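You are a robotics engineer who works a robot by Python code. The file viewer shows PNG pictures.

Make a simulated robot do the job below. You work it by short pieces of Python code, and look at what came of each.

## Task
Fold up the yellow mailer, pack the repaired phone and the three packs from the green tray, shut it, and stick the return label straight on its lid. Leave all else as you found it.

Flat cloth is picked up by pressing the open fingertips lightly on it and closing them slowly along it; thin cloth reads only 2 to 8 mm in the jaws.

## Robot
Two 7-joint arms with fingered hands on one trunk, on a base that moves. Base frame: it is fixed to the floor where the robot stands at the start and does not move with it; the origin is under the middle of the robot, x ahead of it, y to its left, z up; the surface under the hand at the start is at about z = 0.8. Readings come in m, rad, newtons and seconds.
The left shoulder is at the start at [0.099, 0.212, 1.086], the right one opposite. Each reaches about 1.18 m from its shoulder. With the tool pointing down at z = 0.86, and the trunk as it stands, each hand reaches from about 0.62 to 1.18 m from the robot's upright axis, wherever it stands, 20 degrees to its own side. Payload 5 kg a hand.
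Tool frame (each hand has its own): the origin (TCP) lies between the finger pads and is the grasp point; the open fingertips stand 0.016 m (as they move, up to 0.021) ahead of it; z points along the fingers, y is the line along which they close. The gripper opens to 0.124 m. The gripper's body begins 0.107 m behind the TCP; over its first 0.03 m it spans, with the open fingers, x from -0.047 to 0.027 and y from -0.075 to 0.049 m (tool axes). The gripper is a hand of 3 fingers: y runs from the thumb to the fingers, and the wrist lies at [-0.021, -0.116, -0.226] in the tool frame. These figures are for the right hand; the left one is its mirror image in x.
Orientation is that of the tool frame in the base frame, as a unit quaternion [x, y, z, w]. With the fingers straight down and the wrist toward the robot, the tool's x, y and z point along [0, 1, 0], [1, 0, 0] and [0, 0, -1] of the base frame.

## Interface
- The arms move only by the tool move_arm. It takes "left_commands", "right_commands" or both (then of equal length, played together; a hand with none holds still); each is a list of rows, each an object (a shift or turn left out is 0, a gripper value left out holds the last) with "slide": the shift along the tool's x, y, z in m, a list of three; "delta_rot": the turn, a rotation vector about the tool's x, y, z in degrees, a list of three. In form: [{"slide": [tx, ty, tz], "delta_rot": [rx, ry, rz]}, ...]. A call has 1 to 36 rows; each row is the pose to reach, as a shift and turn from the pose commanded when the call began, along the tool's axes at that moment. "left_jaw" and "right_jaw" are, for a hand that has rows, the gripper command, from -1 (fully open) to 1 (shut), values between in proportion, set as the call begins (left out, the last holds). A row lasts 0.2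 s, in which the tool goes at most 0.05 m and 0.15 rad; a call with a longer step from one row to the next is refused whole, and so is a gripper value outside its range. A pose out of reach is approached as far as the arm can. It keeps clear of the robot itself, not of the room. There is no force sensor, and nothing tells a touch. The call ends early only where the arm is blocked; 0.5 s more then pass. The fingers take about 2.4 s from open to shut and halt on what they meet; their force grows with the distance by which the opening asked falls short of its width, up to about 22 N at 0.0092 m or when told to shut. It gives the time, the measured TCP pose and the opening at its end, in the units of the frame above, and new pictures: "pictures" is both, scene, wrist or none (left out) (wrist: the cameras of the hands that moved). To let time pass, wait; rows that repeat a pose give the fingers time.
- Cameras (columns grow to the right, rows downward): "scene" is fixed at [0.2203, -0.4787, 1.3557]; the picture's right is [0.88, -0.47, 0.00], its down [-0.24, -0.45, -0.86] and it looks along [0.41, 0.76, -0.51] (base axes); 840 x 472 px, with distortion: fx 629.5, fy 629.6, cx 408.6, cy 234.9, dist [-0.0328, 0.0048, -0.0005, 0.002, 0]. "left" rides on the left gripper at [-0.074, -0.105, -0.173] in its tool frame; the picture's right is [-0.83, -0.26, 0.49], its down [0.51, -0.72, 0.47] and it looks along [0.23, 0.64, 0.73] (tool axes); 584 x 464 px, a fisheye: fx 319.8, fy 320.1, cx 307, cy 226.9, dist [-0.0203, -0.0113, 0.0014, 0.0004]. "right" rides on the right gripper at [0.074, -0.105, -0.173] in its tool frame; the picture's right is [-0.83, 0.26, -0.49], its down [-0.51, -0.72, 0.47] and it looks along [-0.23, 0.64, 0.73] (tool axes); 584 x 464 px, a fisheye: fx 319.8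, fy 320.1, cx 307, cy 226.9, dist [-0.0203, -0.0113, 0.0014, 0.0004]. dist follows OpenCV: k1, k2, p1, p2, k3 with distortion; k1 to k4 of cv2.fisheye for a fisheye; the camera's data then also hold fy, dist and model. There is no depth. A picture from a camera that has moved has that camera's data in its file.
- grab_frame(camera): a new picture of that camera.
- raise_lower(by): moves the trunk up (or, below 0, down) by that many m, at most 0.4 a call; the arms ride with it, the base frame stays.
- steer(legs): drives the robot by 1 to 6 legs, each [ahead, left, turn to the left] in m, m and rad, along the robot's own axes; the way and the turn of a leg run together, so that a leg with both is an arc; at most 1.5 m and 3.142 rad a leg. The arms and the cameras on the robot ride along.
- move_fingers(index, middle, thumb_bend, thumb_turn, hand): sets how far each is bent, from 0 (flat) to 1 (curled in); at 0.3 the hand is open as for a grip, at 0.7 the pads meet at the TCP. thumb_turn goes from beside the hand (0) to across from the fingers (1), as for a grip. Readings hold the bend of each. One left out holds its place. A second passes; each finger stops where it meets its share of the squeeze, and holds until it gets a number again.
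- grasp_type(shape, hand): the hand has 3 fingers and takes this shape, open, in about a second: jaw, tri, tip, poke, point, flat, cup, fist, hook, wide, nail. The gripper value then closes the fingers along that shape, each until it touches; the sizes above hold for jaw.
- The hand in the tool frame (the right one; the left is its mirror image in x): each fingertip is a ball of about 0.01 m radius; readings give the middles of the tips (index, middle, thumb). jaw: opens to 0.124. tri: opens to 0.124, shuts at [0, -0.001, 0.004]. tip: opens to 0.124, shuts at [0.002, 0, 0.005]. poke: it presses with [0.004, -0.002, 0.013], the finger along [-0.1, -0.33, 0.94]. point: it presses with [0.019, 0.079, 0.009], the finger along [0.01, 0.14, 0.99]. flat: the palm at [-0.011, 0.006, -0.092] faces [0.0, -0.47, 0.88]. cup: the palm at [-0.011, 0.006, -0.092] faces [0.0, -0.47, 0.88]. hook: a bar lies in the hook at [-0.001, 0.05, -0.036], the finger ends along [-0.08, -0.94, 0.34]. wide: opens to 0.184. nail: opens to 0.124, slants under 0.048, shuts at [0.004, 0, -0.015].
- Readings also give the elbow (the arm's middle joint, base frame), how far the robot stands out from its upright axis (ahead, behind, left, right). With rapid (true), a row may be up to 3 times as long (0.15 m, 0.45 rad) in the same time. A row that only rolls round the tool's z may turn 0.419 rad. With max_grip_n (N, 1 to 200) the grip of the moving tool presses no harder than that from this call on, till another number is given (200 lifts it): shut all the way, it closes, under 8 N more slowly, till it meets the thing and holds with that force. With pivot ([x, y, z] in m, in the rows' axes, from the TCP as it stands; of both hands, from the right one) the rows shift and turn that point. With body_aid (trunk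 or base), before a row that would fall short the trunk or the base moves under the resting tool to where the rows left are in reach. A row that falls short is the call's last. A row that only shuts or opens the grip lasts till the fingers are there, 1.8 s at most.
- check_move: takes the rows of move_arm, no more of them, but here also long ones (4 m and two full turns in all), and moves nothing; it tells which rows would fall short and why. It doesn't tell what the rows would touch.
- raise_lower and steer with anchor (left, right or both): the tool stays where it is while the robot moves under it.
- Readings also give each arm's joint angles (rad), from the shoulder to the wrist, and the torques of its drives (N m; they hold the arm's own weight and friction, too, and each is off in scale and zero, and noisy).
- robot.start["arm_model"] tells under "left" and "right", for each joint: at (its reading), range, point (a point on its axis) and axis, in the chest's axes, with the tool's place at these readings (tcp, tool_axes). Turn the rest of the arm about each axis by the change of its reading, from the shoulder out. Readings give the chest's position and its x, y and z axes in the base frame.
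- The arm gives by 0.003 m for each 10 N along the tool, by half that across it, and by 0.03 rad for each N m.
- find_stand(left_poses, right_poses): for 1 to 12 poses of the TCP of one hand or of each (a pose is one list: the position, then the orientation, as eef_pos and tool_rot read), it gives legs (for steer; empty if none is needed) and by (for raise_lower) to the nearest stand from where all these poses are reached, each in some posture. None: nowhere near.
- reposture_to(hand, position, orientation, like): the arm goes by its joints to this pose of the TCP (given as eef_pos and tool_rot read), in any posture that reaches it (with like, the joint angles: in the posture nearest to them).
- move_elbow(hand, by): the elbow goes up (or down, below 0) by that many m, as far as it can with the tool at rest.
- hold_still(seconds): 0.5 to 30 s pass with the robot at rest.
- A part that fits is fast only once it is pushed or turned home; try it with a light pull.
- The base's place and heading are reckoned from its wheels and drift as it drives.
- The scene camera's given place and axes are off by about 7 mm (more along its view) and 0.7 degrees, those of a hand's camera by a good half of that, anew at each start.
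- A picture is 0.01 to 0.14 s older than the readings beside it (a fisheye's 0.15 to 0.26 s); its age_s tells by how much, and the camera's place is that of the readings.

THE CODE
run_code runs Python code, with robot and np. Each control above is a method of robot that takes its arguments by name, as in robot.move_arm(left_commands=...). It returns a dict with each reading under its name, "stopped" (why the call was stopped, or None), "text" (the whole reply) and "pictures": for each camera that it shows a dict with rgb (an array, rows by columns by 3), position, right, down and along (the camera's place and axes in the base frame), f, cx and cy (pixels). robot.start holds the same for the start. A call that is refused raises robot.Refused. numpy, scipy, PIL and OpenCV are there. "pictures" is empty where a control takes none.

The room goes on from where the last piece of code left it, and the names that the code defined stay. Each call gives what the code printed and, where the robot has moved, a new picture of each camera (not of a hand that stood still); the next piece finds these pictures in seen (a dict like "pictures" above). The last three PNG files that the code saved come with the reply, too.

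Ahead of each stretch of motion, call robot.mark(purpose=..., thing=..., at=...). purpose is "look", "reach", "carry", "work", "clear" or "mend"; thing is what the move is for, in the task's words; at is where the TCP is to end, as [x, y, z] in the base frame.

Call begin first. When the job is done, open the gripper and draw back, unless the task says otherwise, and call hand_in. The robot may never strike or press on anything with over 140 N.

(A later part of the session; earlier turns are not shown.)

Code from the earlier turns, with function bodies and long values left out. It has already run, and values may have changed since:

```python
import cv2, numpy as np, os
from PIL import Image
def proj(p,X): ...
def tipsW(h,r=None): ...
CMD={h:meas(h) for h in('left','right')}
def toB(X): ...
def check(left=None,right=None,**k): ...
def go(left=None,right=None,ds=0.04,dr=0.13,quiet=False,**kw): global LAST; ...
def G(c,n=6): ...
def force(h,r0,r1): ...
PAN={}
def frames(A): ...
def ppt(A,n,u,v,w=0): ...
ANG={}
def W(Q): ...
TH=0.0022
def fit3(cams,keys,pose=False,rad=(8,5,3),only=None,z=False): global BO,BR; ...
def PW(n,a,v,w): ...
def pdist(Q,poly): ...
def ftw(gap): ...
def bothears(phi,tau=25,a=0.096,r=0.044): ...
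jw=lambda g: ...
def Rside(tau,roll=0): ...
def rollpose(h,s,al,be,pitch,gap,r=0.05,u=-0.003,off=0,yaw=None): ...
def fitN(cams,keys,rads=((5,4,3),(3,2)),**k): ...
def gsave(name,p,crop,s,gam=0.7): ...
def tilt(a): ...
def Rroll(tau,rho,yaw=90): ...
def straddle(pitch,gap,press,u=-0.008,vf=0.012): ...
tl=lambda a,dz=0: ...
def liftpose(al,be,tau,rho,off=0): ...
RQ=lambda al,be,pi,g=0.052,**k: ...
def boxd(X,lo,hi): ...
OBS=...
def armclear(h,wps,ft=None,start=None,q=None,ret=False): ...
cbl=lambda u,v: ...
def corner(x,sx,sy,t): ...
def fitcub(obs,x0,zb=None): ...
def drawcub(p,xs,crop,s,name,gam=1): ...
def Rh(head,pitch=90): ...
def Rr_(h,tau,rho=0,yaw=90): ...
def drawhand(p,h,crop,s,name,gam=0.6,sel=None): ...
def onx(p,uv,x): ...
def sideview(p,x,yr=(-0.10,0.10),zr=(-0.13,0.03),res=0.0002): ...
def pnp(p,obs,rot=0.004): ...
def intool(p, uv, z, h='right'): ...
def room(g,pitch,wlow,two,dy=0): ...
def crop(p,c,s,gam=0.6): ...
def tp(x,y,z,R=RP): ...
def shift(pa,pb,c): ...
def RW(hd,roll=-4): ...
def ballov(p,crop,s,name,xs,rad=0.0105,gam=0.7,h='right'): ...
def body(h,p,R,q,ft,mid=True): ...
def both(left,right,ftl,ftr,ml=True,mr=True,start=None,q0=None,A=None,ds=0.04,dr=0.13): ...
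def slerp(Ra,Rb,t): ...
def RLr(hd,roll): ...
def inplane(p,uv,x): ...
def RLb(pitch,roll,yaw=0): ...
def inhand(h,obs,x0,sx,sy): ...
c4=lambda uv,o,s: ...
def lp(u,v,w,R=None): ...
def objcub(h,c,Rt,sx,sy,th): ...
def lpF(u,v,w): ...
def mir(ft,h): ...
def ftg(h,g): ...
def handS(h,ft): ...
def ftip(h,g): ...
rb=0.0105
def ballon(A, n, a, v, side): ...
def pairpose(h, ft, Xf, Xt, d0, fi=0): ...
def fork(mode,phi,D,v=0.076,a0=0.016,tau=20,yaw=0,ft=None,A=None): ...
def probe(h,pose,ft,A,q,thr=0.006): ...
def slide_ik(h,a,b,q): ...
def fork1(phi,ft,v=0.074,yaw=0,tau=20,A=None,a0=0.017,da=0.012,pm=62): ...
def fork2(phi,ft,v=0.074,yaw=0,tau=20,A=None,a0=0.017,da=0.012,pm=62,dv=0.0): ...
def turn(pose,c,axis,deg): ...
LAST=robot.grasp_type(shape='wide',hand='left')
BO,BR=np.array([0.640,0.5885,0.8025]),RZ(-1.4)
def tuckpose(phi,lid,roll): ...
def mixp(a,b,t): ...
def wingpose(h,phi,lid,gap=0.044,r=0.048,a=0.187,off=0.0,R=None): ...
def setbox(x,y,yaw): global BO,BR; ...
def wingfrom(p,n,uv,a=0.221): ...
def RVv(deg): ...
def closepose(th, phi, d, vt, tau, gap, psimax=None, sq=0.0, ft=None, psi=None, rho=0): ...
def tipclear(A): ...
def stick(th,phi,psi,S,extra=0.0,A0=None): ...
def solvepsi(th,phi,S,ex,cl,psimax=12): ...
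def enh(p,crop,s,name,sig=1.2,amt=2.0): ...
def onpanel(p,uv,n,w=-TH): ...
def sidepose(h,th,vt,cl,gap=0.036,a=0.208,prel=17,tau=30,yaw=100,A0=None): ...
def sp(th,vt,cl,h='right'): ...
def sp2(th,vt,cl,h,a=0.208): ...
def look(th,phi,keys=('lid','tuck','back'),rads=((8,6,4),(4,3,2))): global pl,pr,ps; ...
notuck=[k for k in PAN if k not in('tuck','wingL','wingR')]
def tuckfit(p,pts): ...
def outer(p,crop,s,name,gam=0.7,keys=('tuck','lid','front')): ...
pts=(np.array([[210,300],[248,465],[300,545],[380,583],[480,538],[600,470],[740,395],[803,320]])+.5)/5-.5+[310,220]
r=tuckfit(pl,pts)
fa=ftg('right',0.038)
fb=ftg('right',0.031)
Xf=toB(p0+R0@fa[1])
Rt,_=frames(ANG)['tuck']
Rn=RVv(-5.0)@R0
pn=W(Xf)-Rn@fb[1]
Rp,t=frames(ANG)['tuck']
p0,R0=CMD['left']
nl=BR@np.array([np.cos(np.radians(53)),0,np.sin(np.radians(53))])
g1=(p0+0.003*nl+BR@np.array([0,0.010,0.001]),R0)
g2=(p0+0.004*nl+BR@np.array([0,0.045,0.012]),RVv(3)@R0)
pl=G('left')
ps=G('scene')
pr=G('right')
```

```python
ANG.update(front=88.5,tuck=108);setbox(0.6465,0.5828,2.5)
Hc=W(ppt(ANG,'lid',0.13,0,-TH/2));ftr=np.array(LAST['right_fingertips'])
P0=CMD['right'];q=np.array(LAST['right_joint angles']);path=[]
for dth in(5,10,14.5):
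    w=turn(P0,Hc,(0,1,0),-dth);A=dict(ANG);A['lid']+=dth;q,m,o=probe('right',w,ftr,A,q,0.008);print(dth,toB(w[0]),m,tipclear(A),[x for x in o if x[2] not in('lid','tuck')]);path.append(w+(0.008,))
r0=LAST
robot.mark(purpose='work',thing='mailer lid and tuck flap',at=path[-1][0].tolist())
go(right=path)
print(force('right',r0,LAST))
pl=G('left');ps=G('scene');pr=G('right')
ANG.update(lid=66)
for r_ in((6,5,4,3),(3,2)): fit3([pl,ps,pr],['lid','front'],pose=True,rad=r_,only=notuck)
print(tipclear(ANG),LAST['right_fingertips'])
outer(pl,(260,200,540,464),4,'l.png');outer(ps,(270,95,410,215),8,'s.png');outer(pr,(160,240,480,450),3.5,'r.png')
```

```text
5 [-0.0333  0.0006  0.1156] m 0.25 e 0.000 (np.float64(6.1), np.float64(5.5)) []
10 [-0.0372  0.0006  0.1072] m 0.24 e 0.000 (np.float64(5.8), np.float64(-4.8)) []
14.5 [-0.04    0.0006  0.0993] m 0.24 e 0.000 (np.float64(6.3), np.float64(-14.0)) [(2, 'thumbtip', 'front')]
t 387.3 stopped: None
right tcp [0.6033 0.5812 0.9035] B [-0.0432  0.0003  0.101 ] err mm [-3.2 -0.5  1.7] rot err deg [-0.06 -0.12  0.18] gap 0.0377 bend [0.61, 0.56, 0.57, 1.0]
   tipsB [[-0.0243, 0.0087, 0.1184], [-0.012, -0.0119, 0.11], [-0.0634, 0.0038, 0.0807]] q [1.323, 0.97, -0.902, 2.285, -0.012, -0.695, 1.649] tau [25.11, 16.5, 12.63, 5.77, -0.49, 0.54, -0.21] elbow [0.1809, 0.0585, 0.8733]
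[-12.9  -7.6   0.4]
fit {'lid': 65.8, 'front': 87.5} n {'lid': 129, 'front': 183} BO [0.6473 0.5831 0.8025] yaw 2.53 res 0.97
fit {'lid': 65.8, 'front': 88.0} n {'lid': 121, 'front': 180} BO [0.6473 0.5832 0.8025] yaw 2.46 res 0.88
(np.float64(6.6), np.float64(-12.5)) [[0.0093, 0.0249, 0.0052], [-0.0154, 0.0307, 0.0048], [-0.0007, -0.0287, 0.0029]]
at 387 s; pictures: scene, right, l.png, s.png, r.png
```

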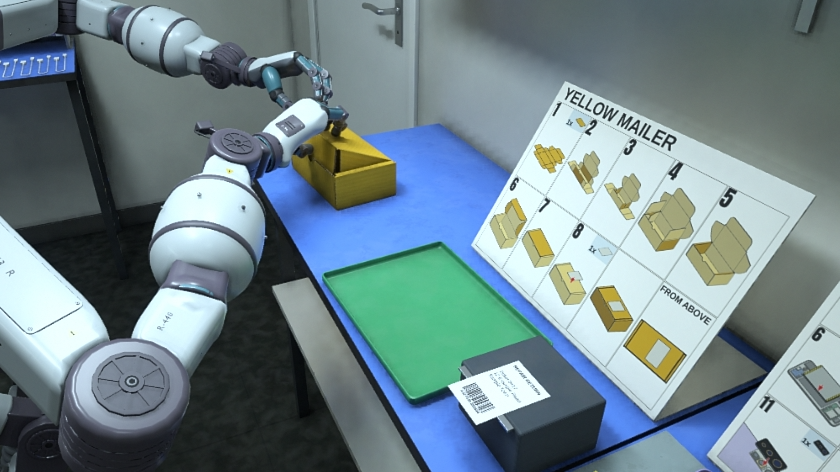

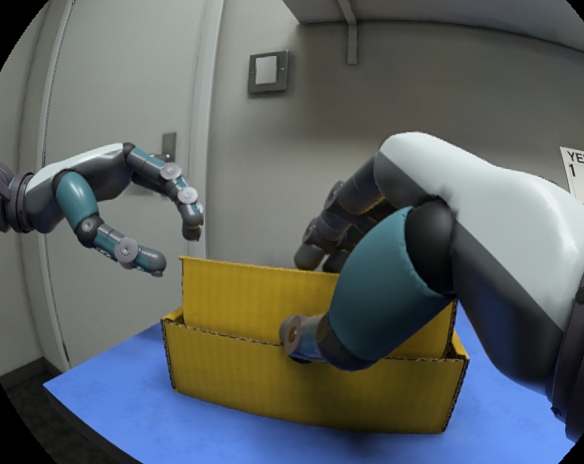

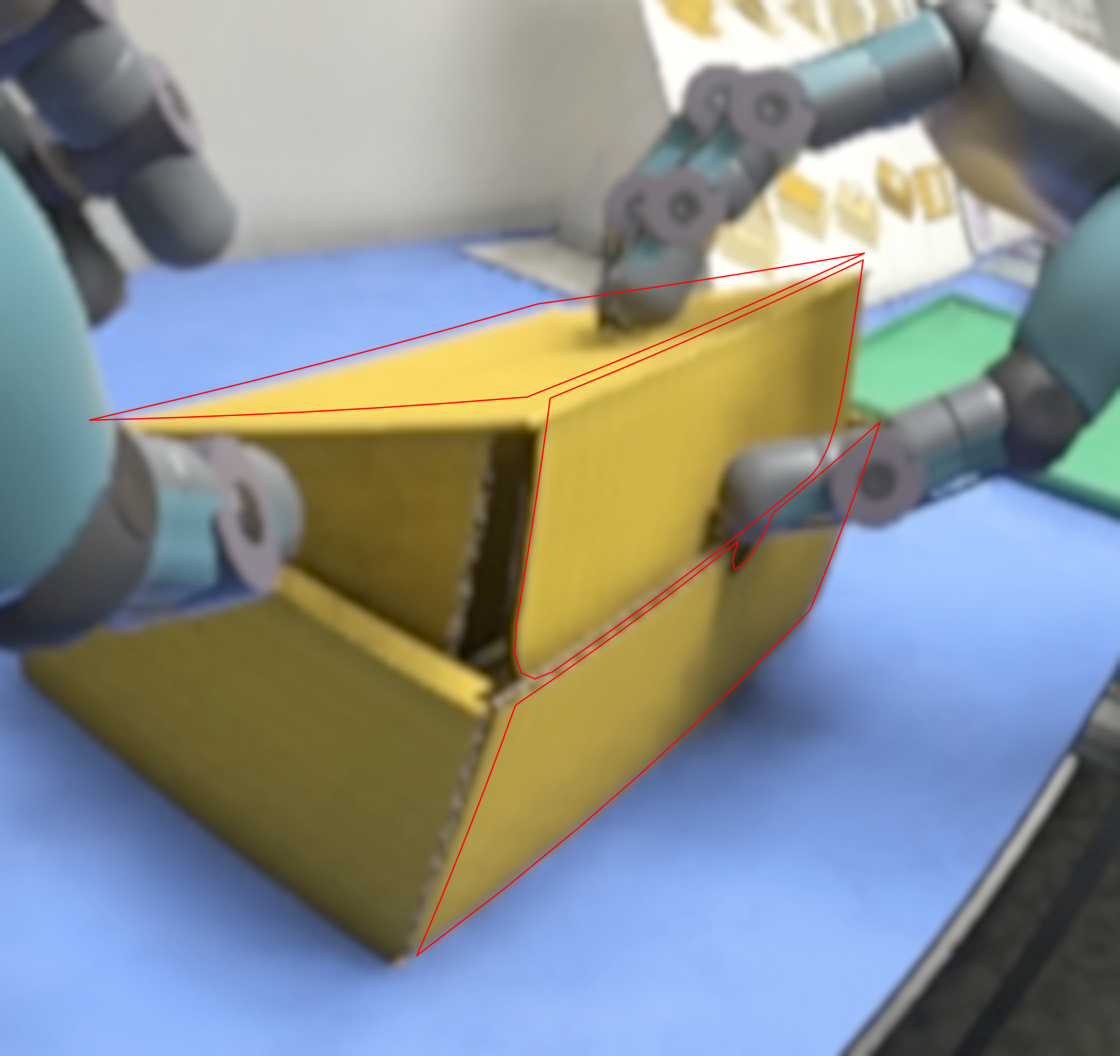

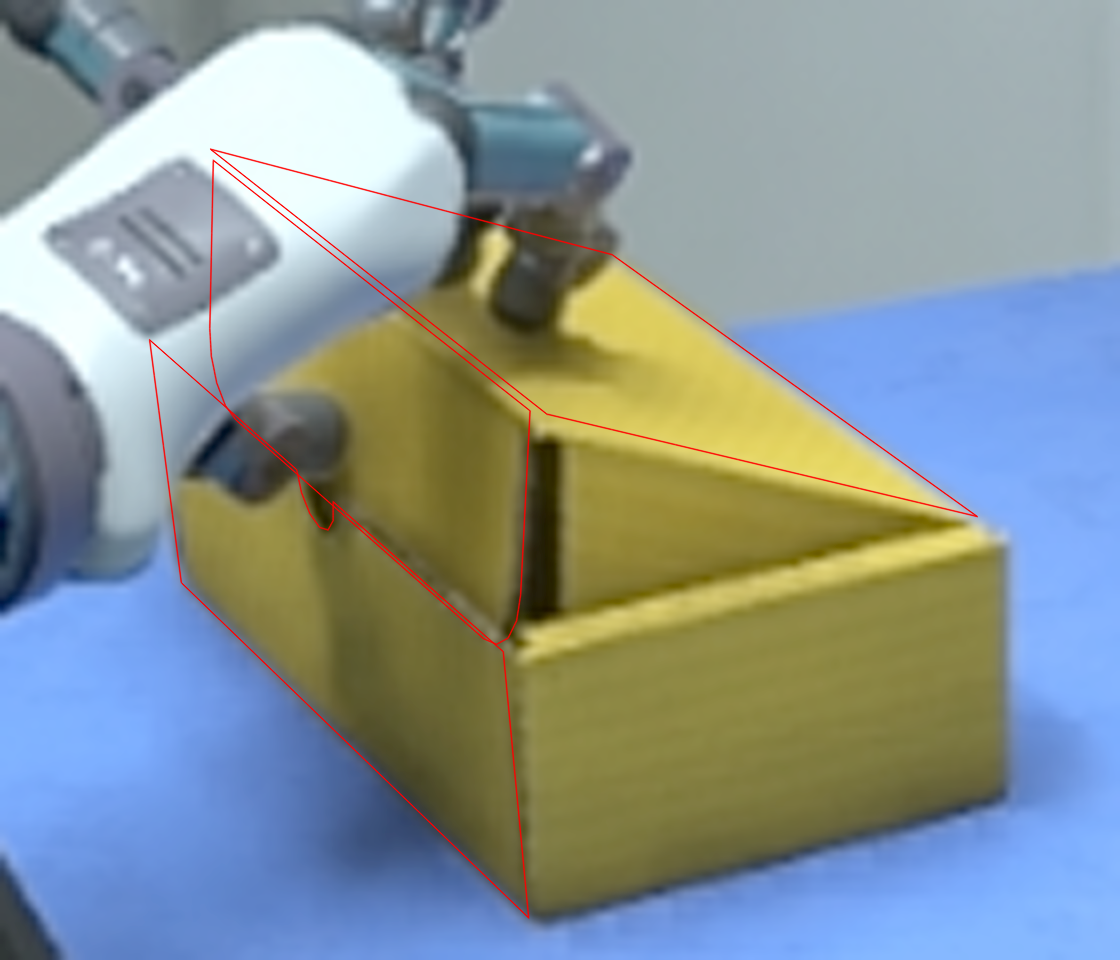

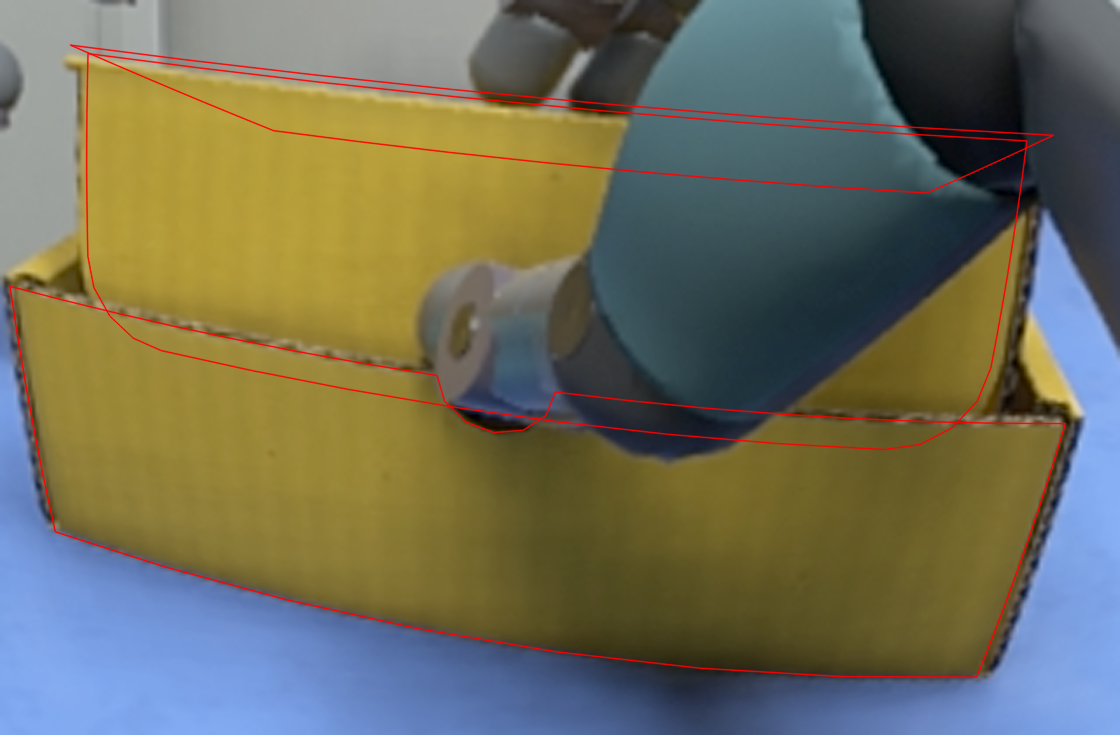

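```python
ANG.update(lid=66.8,front=88,back=90,tuck=108)
P0=CMD['right'];f31=ftg('right',0.031);Rl,tl=frames(ANG)['lid']
mid_act=(toB(P0[0]+P0[1]@ftr[1])-tl)@Rl;mid_cmd=(toB(P0[0]+P0[1]@f31[1])-tl)@Rl;print('middle, deflected',mid_act,'nominal',mid_cmd)
def presspose(th,dpsi,cl,ft,a0=None):
    A=dict(ANG);A.update(lid=th,tuck=min(108,90+(90-th)*0.5));a=(a0 or mid_act[0])-np.radians(th-66.8+dpsi)*rb
    R=RVv(dpsi)@P0[1];return (W(ppt(A,'lid',a,mid_act[1],-TH-rb-cl))-R@ft[1],R),A,a
q=np.array(LAST['right_joint angles']);f50=ftg('right',0.05);PP=[]
for th,dp,cl,ft in[(67,8,-0.005,f31),(69,15,-0.004,f31),(72,21,-0.004,f31),(77,27,-0.004,f50),(83,33,-0.004,f50),(87,36,-0.004,f50),(90,37,-0.004,f50)]:
    w,A,a=presspose(th,dp,cl,ft);q,m,o=probe('right',w,ft,A,q,0.008);print(th,dp,toB(w[0]).round(4),'a %.3f'%a,toB(w[0]+w[1]@ft[2]).round(3),m,o);PP.append(w)
```

```text
middle, deflected [ 0.2115 -0.012  -0.0107] nominal [ 0.2136 -0.0119 -0.0054]
67 8 [-0.0371  0.0001  0.1036] a 0.210 [-0.057  0.005  0.088] m 0.24 e 0.000 [(-9, 'thumbtip', 'tuck'), (-5, 'middletip', 'lid'), (5, 'indextip', 'lid')]
69 15 [-0.0364  0.0001  0.1048] a 0.208 [-0.058  0.005  0.091] m 0.26 e 0.000 [(-8, 'thumbtip', 'tuck'), (-4, 'middletip', 'lid'), (7, 'indextip', 'lid')]
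72 21 [-0.0362  0.0001  0.1034] a 0.207 [-0.059  0.005  0.092] m 0.28 e 0.000 [(-7, 'thumbtip', 'tuck'), (-4, 'middletip', 'lid'), (2, 'thumbtip', 'lid')]
77 27 [-0.0452  0.0009  0.0974] a 0.205 [-0.078  0.006  0.087] m 0.29 e 0.000 [(-4, 'middletip', 'lid')]
83 33 [-0.0443  0.0009  0.0933] a 0.202 [-0.078  0.006  0.086] m 0.33 e 0.000 [(-4, 'middletip', 'lid')]
87 36 [-0.0435  0.0009  0.0901] a 0.201 [-0.078  0.006  0.085] m 0.35 e 0.000 [(-4, 'middletip', 'lid'), (7, 'middle2', 'lid')]
90 37 [-0.043   0.0009  0.0869] a 0.200 [-0.078  0.006  0.082] m 0.36 e 0.000 [(-4, 'middletip', 'lid'), (6, 'middle2', 'lid')]
at 387 s; pictures: none, as the robot has not moved
```

```python
q=np.array(LAST['right_joint angles']);f42=ftg('right',0.042);f52=ftg('right',0.052);PP=[]
for th,dp,cl,ft in[(67,6,-0.002,f42),(69,13,-0.002,f42),(72,20,-0.003,f42),(77,26,-0.004,f52),(83,31,-0.004,f52),(87,34,-0.004,f52),(90,35,-0.004,f52)]:
    w,A,a=presspose(th,dp,cl,ft);q,m,o=probe('right',w,ft,A,q,0.008);print(th,dp,toB(w[0]).round(4),'a %.3f'%a,toB(w[0]+w[1]@ft[2]).round(3),m,o);PP.append(w)
print(check(right=PP))
```

```text
67 6 [-0.0408  0.0006  0.1025] a 0.210 [-0.065  0.006  0.083] m 0.23 e 0.000 [(-3, 'thumbtip', 'tuck'), (-2, 'middletip', 'lid'), (5, 'thumbtip', 'front'), (7, 'indextip', 'lid')]
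69 13 [-0.041   0.0006  0.1034] a 0.209 [-0.067  0.006  0.087] m 0.24 e 0.000 [(-2, 'middletip', 'lid'), (0, 'thumbtip', 'tuck')]
72 20 [-0.0413  0.0006  0.1021] a 0.207 [-0.069  0.006  0.089] m 0.26 e 0.000 [(-3, 'middletip', 'lid'), (2, 'thumbtip', 'tuck')]
77 26 [-0.0464  0.001   0.0966] a 0.205 [-0.08   0.006  0.085] m 0.28 e 0.000 [(-4, 'middletip', 'lid')]
83 31 [-0.046  0.001  0.092] a 0.203 [-0.081  0.006  0.083] m 0.31 e 0.000 [(-4, 'middletip', 'lid')]
87 34 [-0.0452  0.001   0.0888] a 0.202 [-0.08   0.006  0.082] m 0.33 e 0.000 [(-4, 'middletip', 'lid'), (7, 'middle2', 'lid')]
90 35 [-0.0448  0.001   0.0857] a 0.201 [-0.08   0.006  0.08 ] m 0.34 e 0.000 [(-4, 'middletip', 'lid'), (6, 'middle2', 'lid')]
7 rows: every row is in reach
right fingertips at the last pose, as now bent (base frame): [[0.628, 0.592, 0.892], [0.634, 0.572, 0.878], [0.574, 0.586, 0.884]]
None
at 387 s; pictures: scene
```

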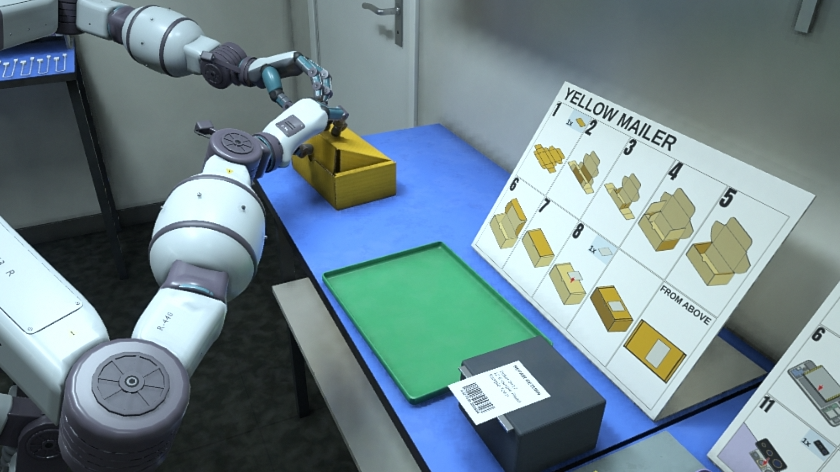

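```python
r0=LAST
robot.mark(purpose='work',thing='mailer lid',at=PP[5][0].tolist())
go(right=[w+(0.01,) for w in PP[:3]],right_jaw=jw(0.042),quiet=True)
go(right=[w+(0.006,) for w in PP[3:6]],right_jaw=jw(0.052))
pl=G('left');ps=G('scene');pr=G('right')
ANG.update(lid=85,tuck=92)
for r_ in((6,5,4,3),(3,2)): fit3([pl,ps,pr],['lid','front','back'],pose=True,rad=r_,only=notuck)
print(tipclear(ANG),LAST['right_fingertips'])
outer(pl,(260,200,540,464),4,'l.png');outer(ps,(270,95,410,215),8,'s.png');outer(pr,(160,220,480,450),3.5,'r.png')
```

```text
t 389.5 stopped: None
right tcp [0.6018 0.5826 0.8914] B [-0.0455  0.0014  0.0889] err mm [-0.3  0.3  0.1] rot err deg [ 0.19 -0.04 -0.15] gap 0.0542 bend [0.53, 0.52, 0.52, 1.0]
   tipsB [[-0.0097, 0.0084, 0.0944], [-0.007, -0.0115, 0.0788], [-0.0818, 0.0065, 0.0832]] q [1.677, 0.958, -1.042, 2.182, 0.846, -0.997, 1.464] tau [30.67, 12.45, 14.01, 1.62, -0.26, 0.34, -0.25] elbow [0.2456, 0.0628, 0.9502]
fit {'lid': 88.3, 'front': 84.6, 'back': 92.1} n {'lid': 162, 'front': 158, 'back': 119} BO [0.6476 0.5832 0.8025] yaw 2.28 res 0.90
fit {'lid': 88.2, 'front': 84.8, 'back': 92.1} n {'lid': 154, 'front': 160, 'back': 121} BO [0.6476 0.5833 0.8025] yaw 2.23 res 0.83
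(np.float64(1.3), np.float64(-62.9)) [[0.0094, 0.0354, 0.0045], [-0.0158, 0.0383, 0.0055], [0.0002, -0.037, 0.0028]]
at 390 s; pictures: scene, right, l.png, s.png, r.png
```

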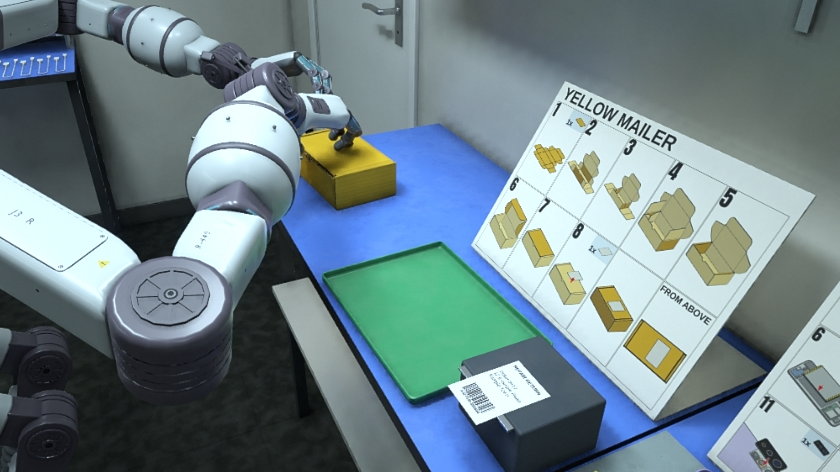

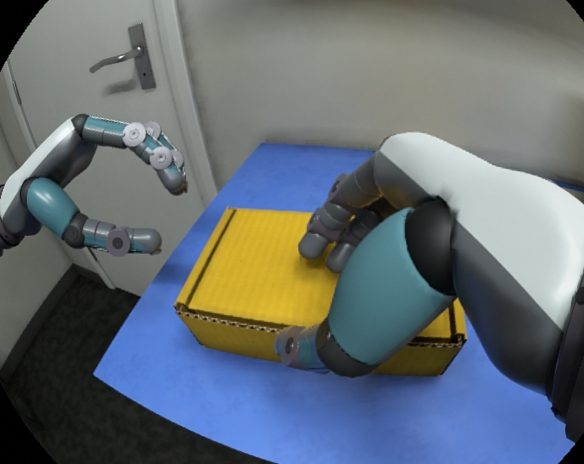

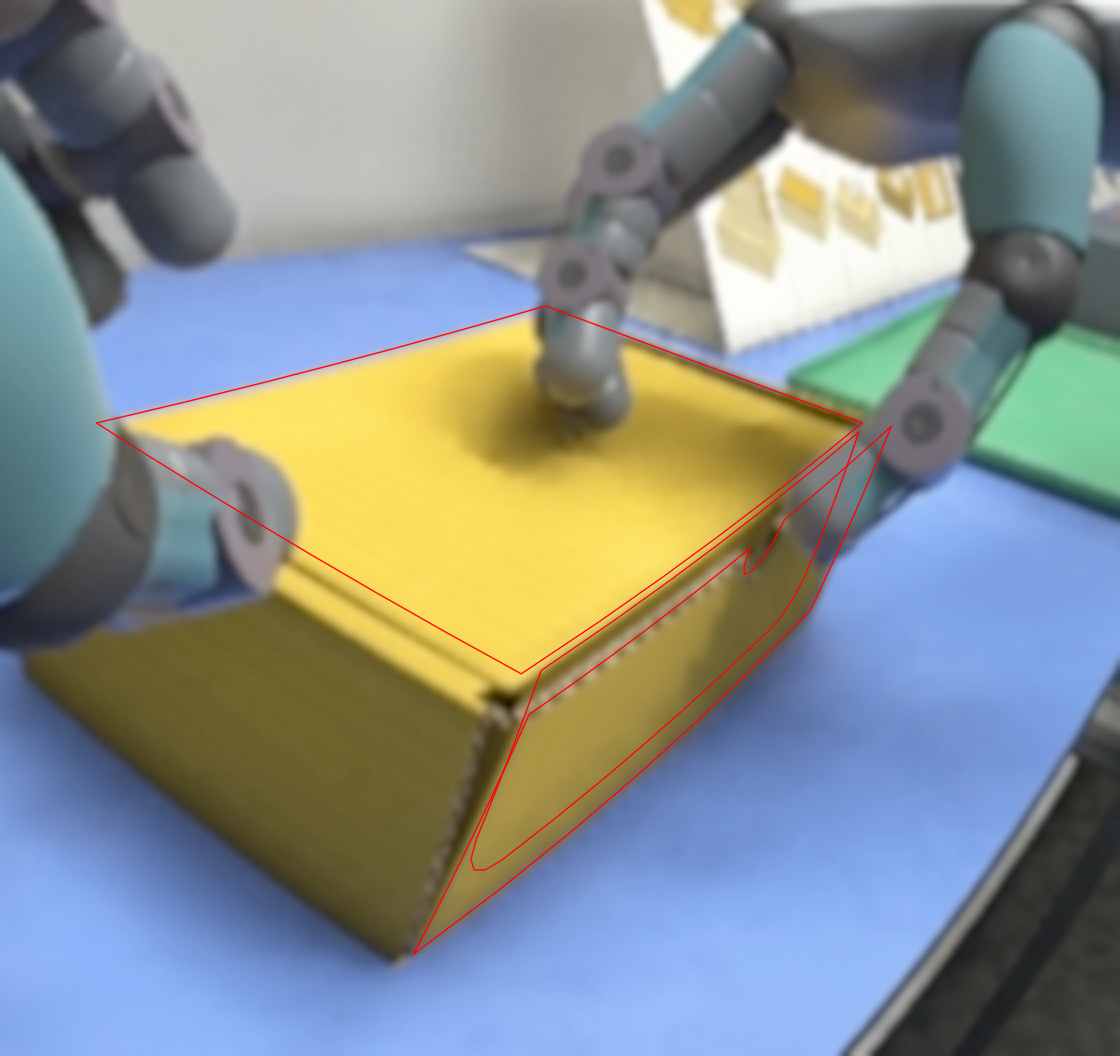

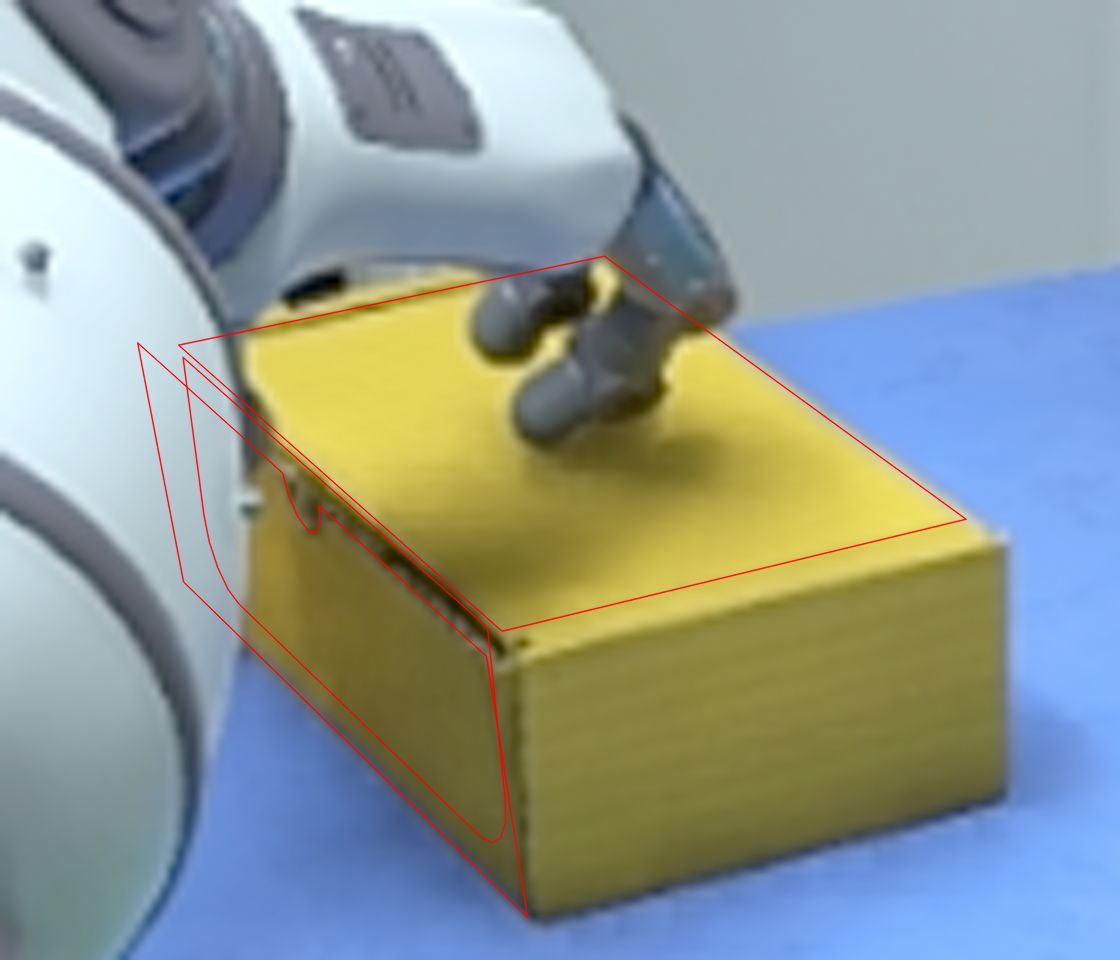

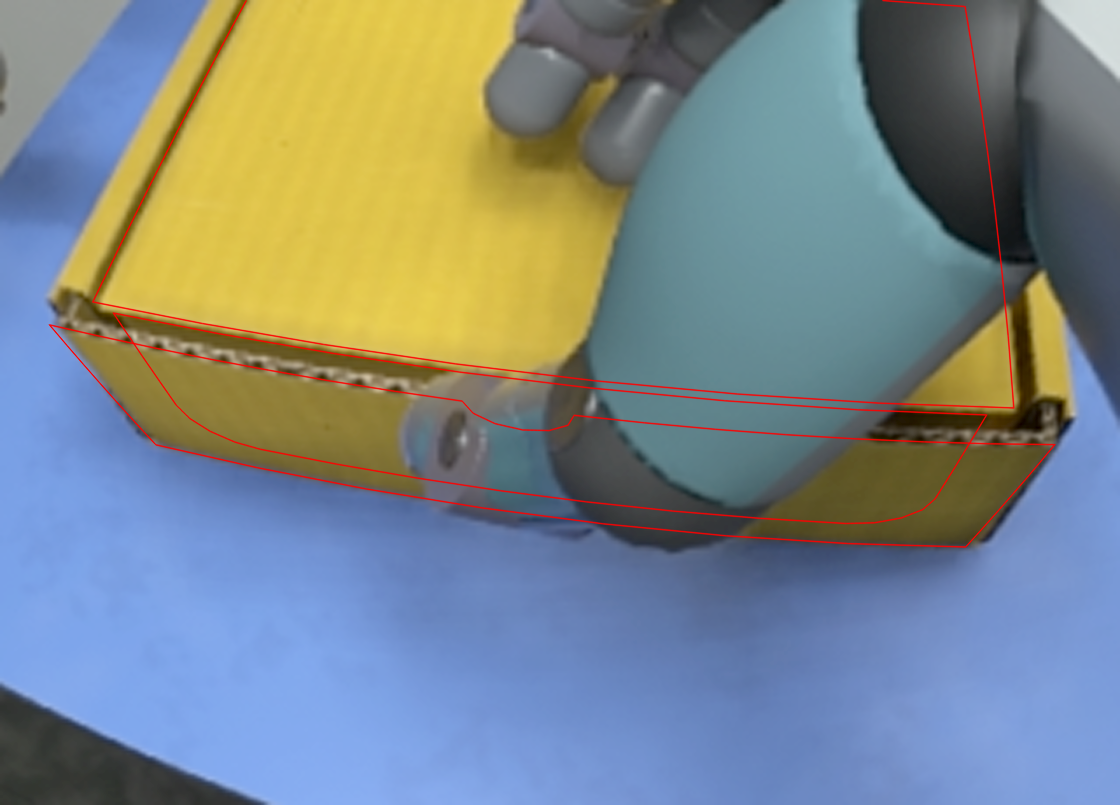

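```python
p0,R0=CMD['right'];r0=LAST
robot.mark(purpose='work',thing='mailer lid',at=(p0-[0,0,0.003]).tolist())
go(right=[(p0-[0,0,0.003],R0),(p0-[0,0,0.003],R0)]);print(force('right',r0,LAST),LAST['right_fingertips'])
pl=G('left');outer(pl,(260,200,540,464),4,'l0.png')
robot.mark(purpose='clear',thing='mailer lid',at=(p0+[0,0,0.015]).tolist())
go(right=[(p0+[0,0,0.015],R0,0.006)])
pl=G('left');ps=G('scene');pr=G('right')
for r_ in((8,6,5,4,3),(3,2)): fit3([pl,ps,pr],['lid','front','back'],pose=True,rad=r_,only=notuck)
outer(pl,(260,200,540,464),4,'l.png');outer(ps,(270,95,410,215),8,'s.png')
```

```text
t 390.5 stopped: None
right tcp [0.6027 0.5824 0.8902] B [-0.0449  0.0009  0.0877] err mm [0.6 0.1 1.9] rot err deg [ 0.08 -0.14 -0.1 ] gap 0.0539 bend [0.53, 0.53, 0.52, 1.0]
   tipsB [[-0.0092, 0.0081, 0.0932], [-0.0075, -0.0125, 0.0777], [-0.0812, 0.0058, 0.0819]] q [1.674, 0.958, -1.042, 2.182, 0.84, -0.995, 1.466] tau [28.58, 12.11, 12.92, 2.05, 0.01, 0.46, -0.28] elbow [0.2475, 0.0644, 0.948]
[-0.3  1.4 -2. ] [[0.0094, 0.0354, 0.0045], [-0.0163, 0.0372, 0.005], [0.0002, -0.037, 0.0028]]
t 391.7 stopped: None
right tcp [0.6016 0.5824 0.9053] B [-0.046   0.0009  0.1028] err mm [-0.5  0.1 -1. ] rot err deg [ 0.09  0.07 -0.21] gap 0.0523 bend [0.53, 0.53, 0.52, 1.0]
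   tipsB [[-0.0102, 0.008, 0.1082], [-0.0112, -0.012, 0.0932], [-0.0824, 0.0059, 0.0971]] q [1.696, 0.956, -1.028, 2.187, 0.873, -1.023, 1.463] tau [32.34, 11.85, 15.55, 1.84, -0.47, 1.12, -0.25] elbow [0.2492, 0.0664, 0.9521]
fit {'lid': 83.7, 'front': 84.5, 'back': 91.9} n {'lid': 132, 'front': 166, 'back': 122} BO [0.6475 0.5836 0.8025] yaw 2.31 res 0.82
fit {'lid': 83.8, 'front': 84.5, 'back': 92.0} n {'lid': 128, 'front': 164, 'back': 122} BO [0.6476 0.5838 0.8025] yaw 2.27 res 0.74
at 392 s; pictures: scene, right, l0.png, l.png, s.png
```

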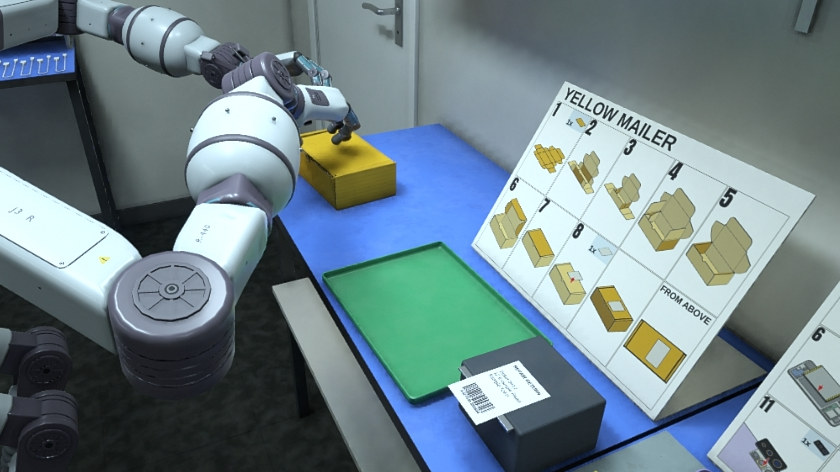

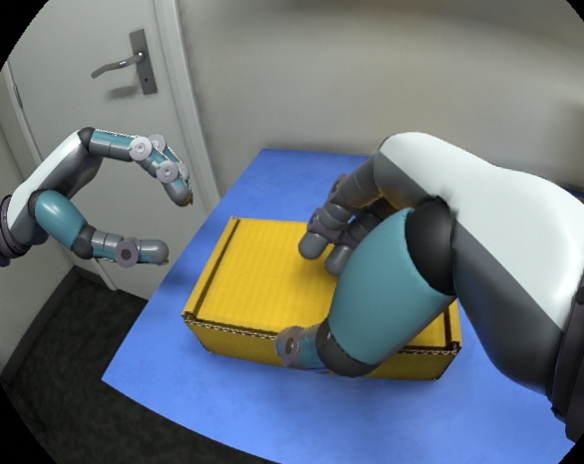

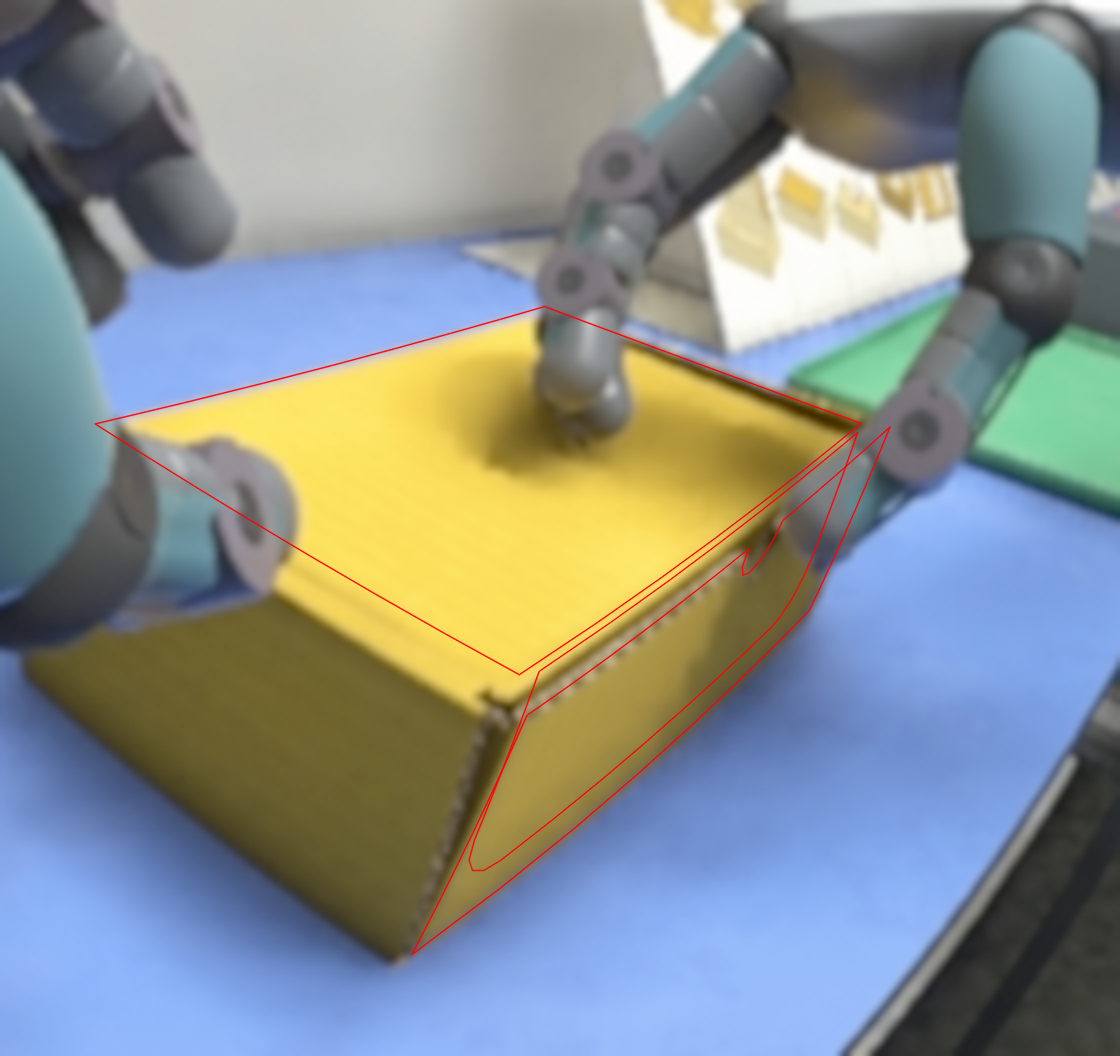

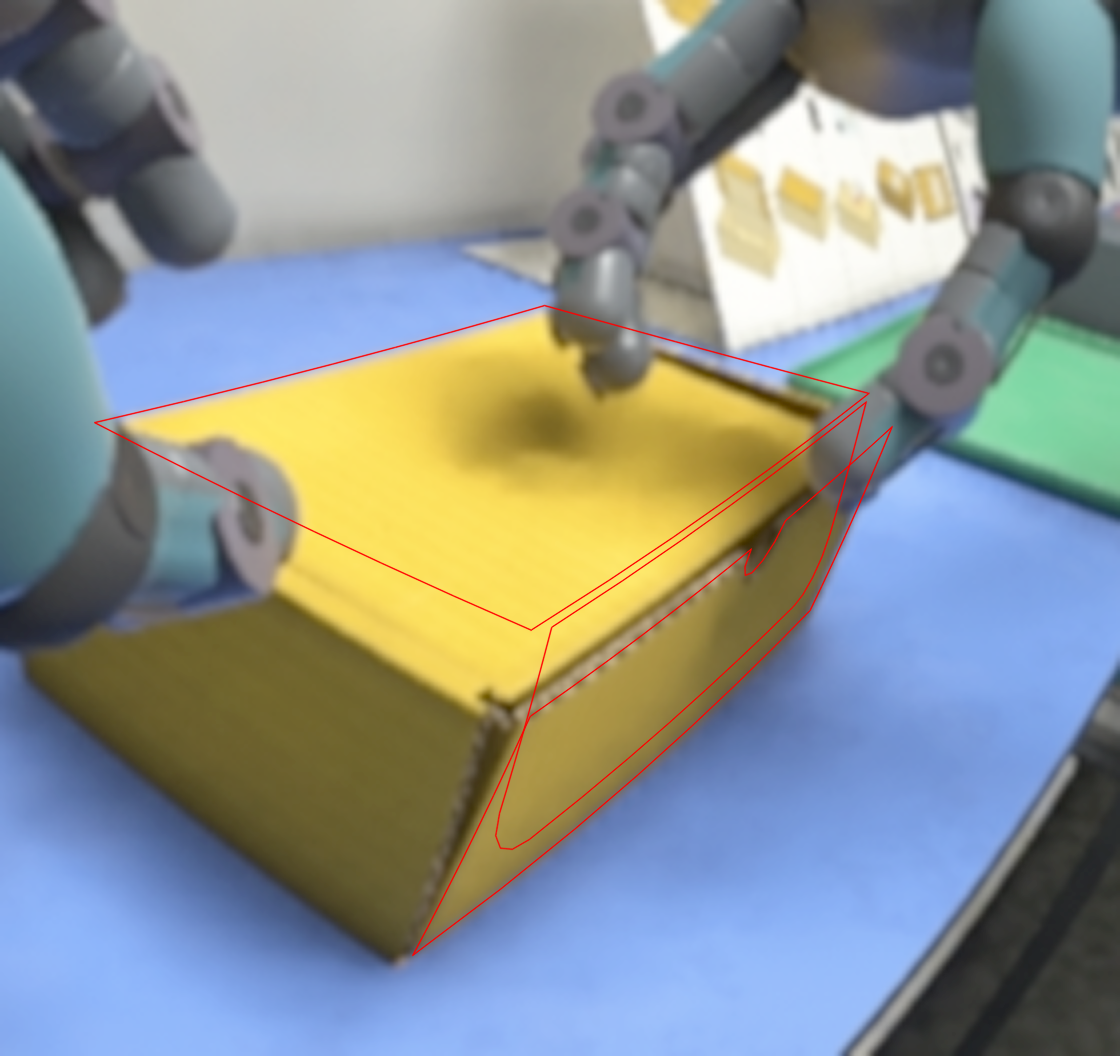

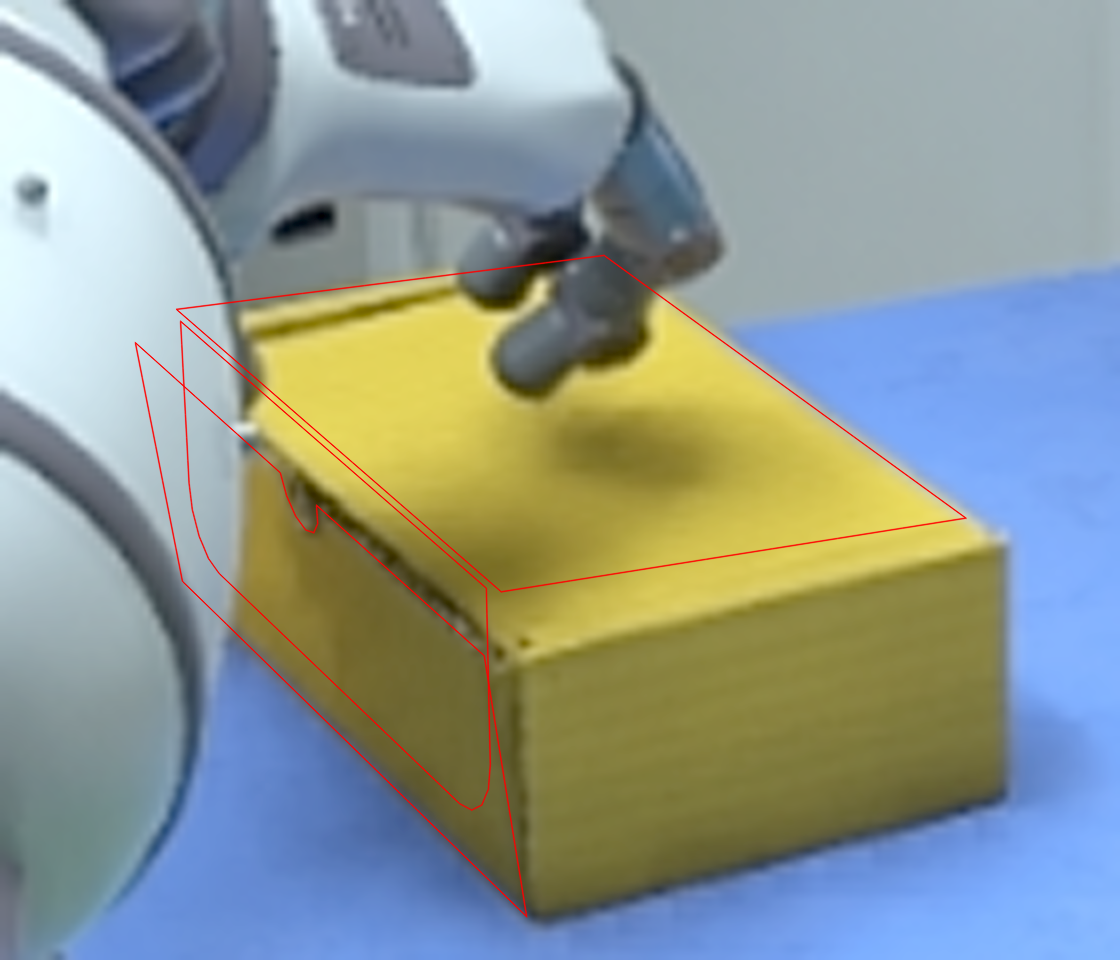

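```python
ANG.update(lid=89.5,back=91.5,front=86,tuck=90,wingL=88,wingR=88)
ps=G('scene',24);pl=G('left',16)
enh(ps,(430,325,620,472),6,'s.png',0.9,0.8)
enh(ps,(530,230,720,420),5.5,'c.png',0.9,0.8)
enh(pl,(500,230,584,320),11,'l.png',1.2,1.0)
print(OBS)
```

```text
{'tray': ((0.478, -0.025, 0.8), (0.71, 0.29, 0.812)), 'printer': ((0.515, -0.17, 0.8), (0.66, -0.04, 0.892)), 'card': ((0.745, -0.25, 0.8), (0.9, 0.25, 1.07)), 'label': ((0.475, -0.125, 0.885), (0.56, -0.055, 0.895))}
at 392 s; pictures: s.png, c.png, l.png
```

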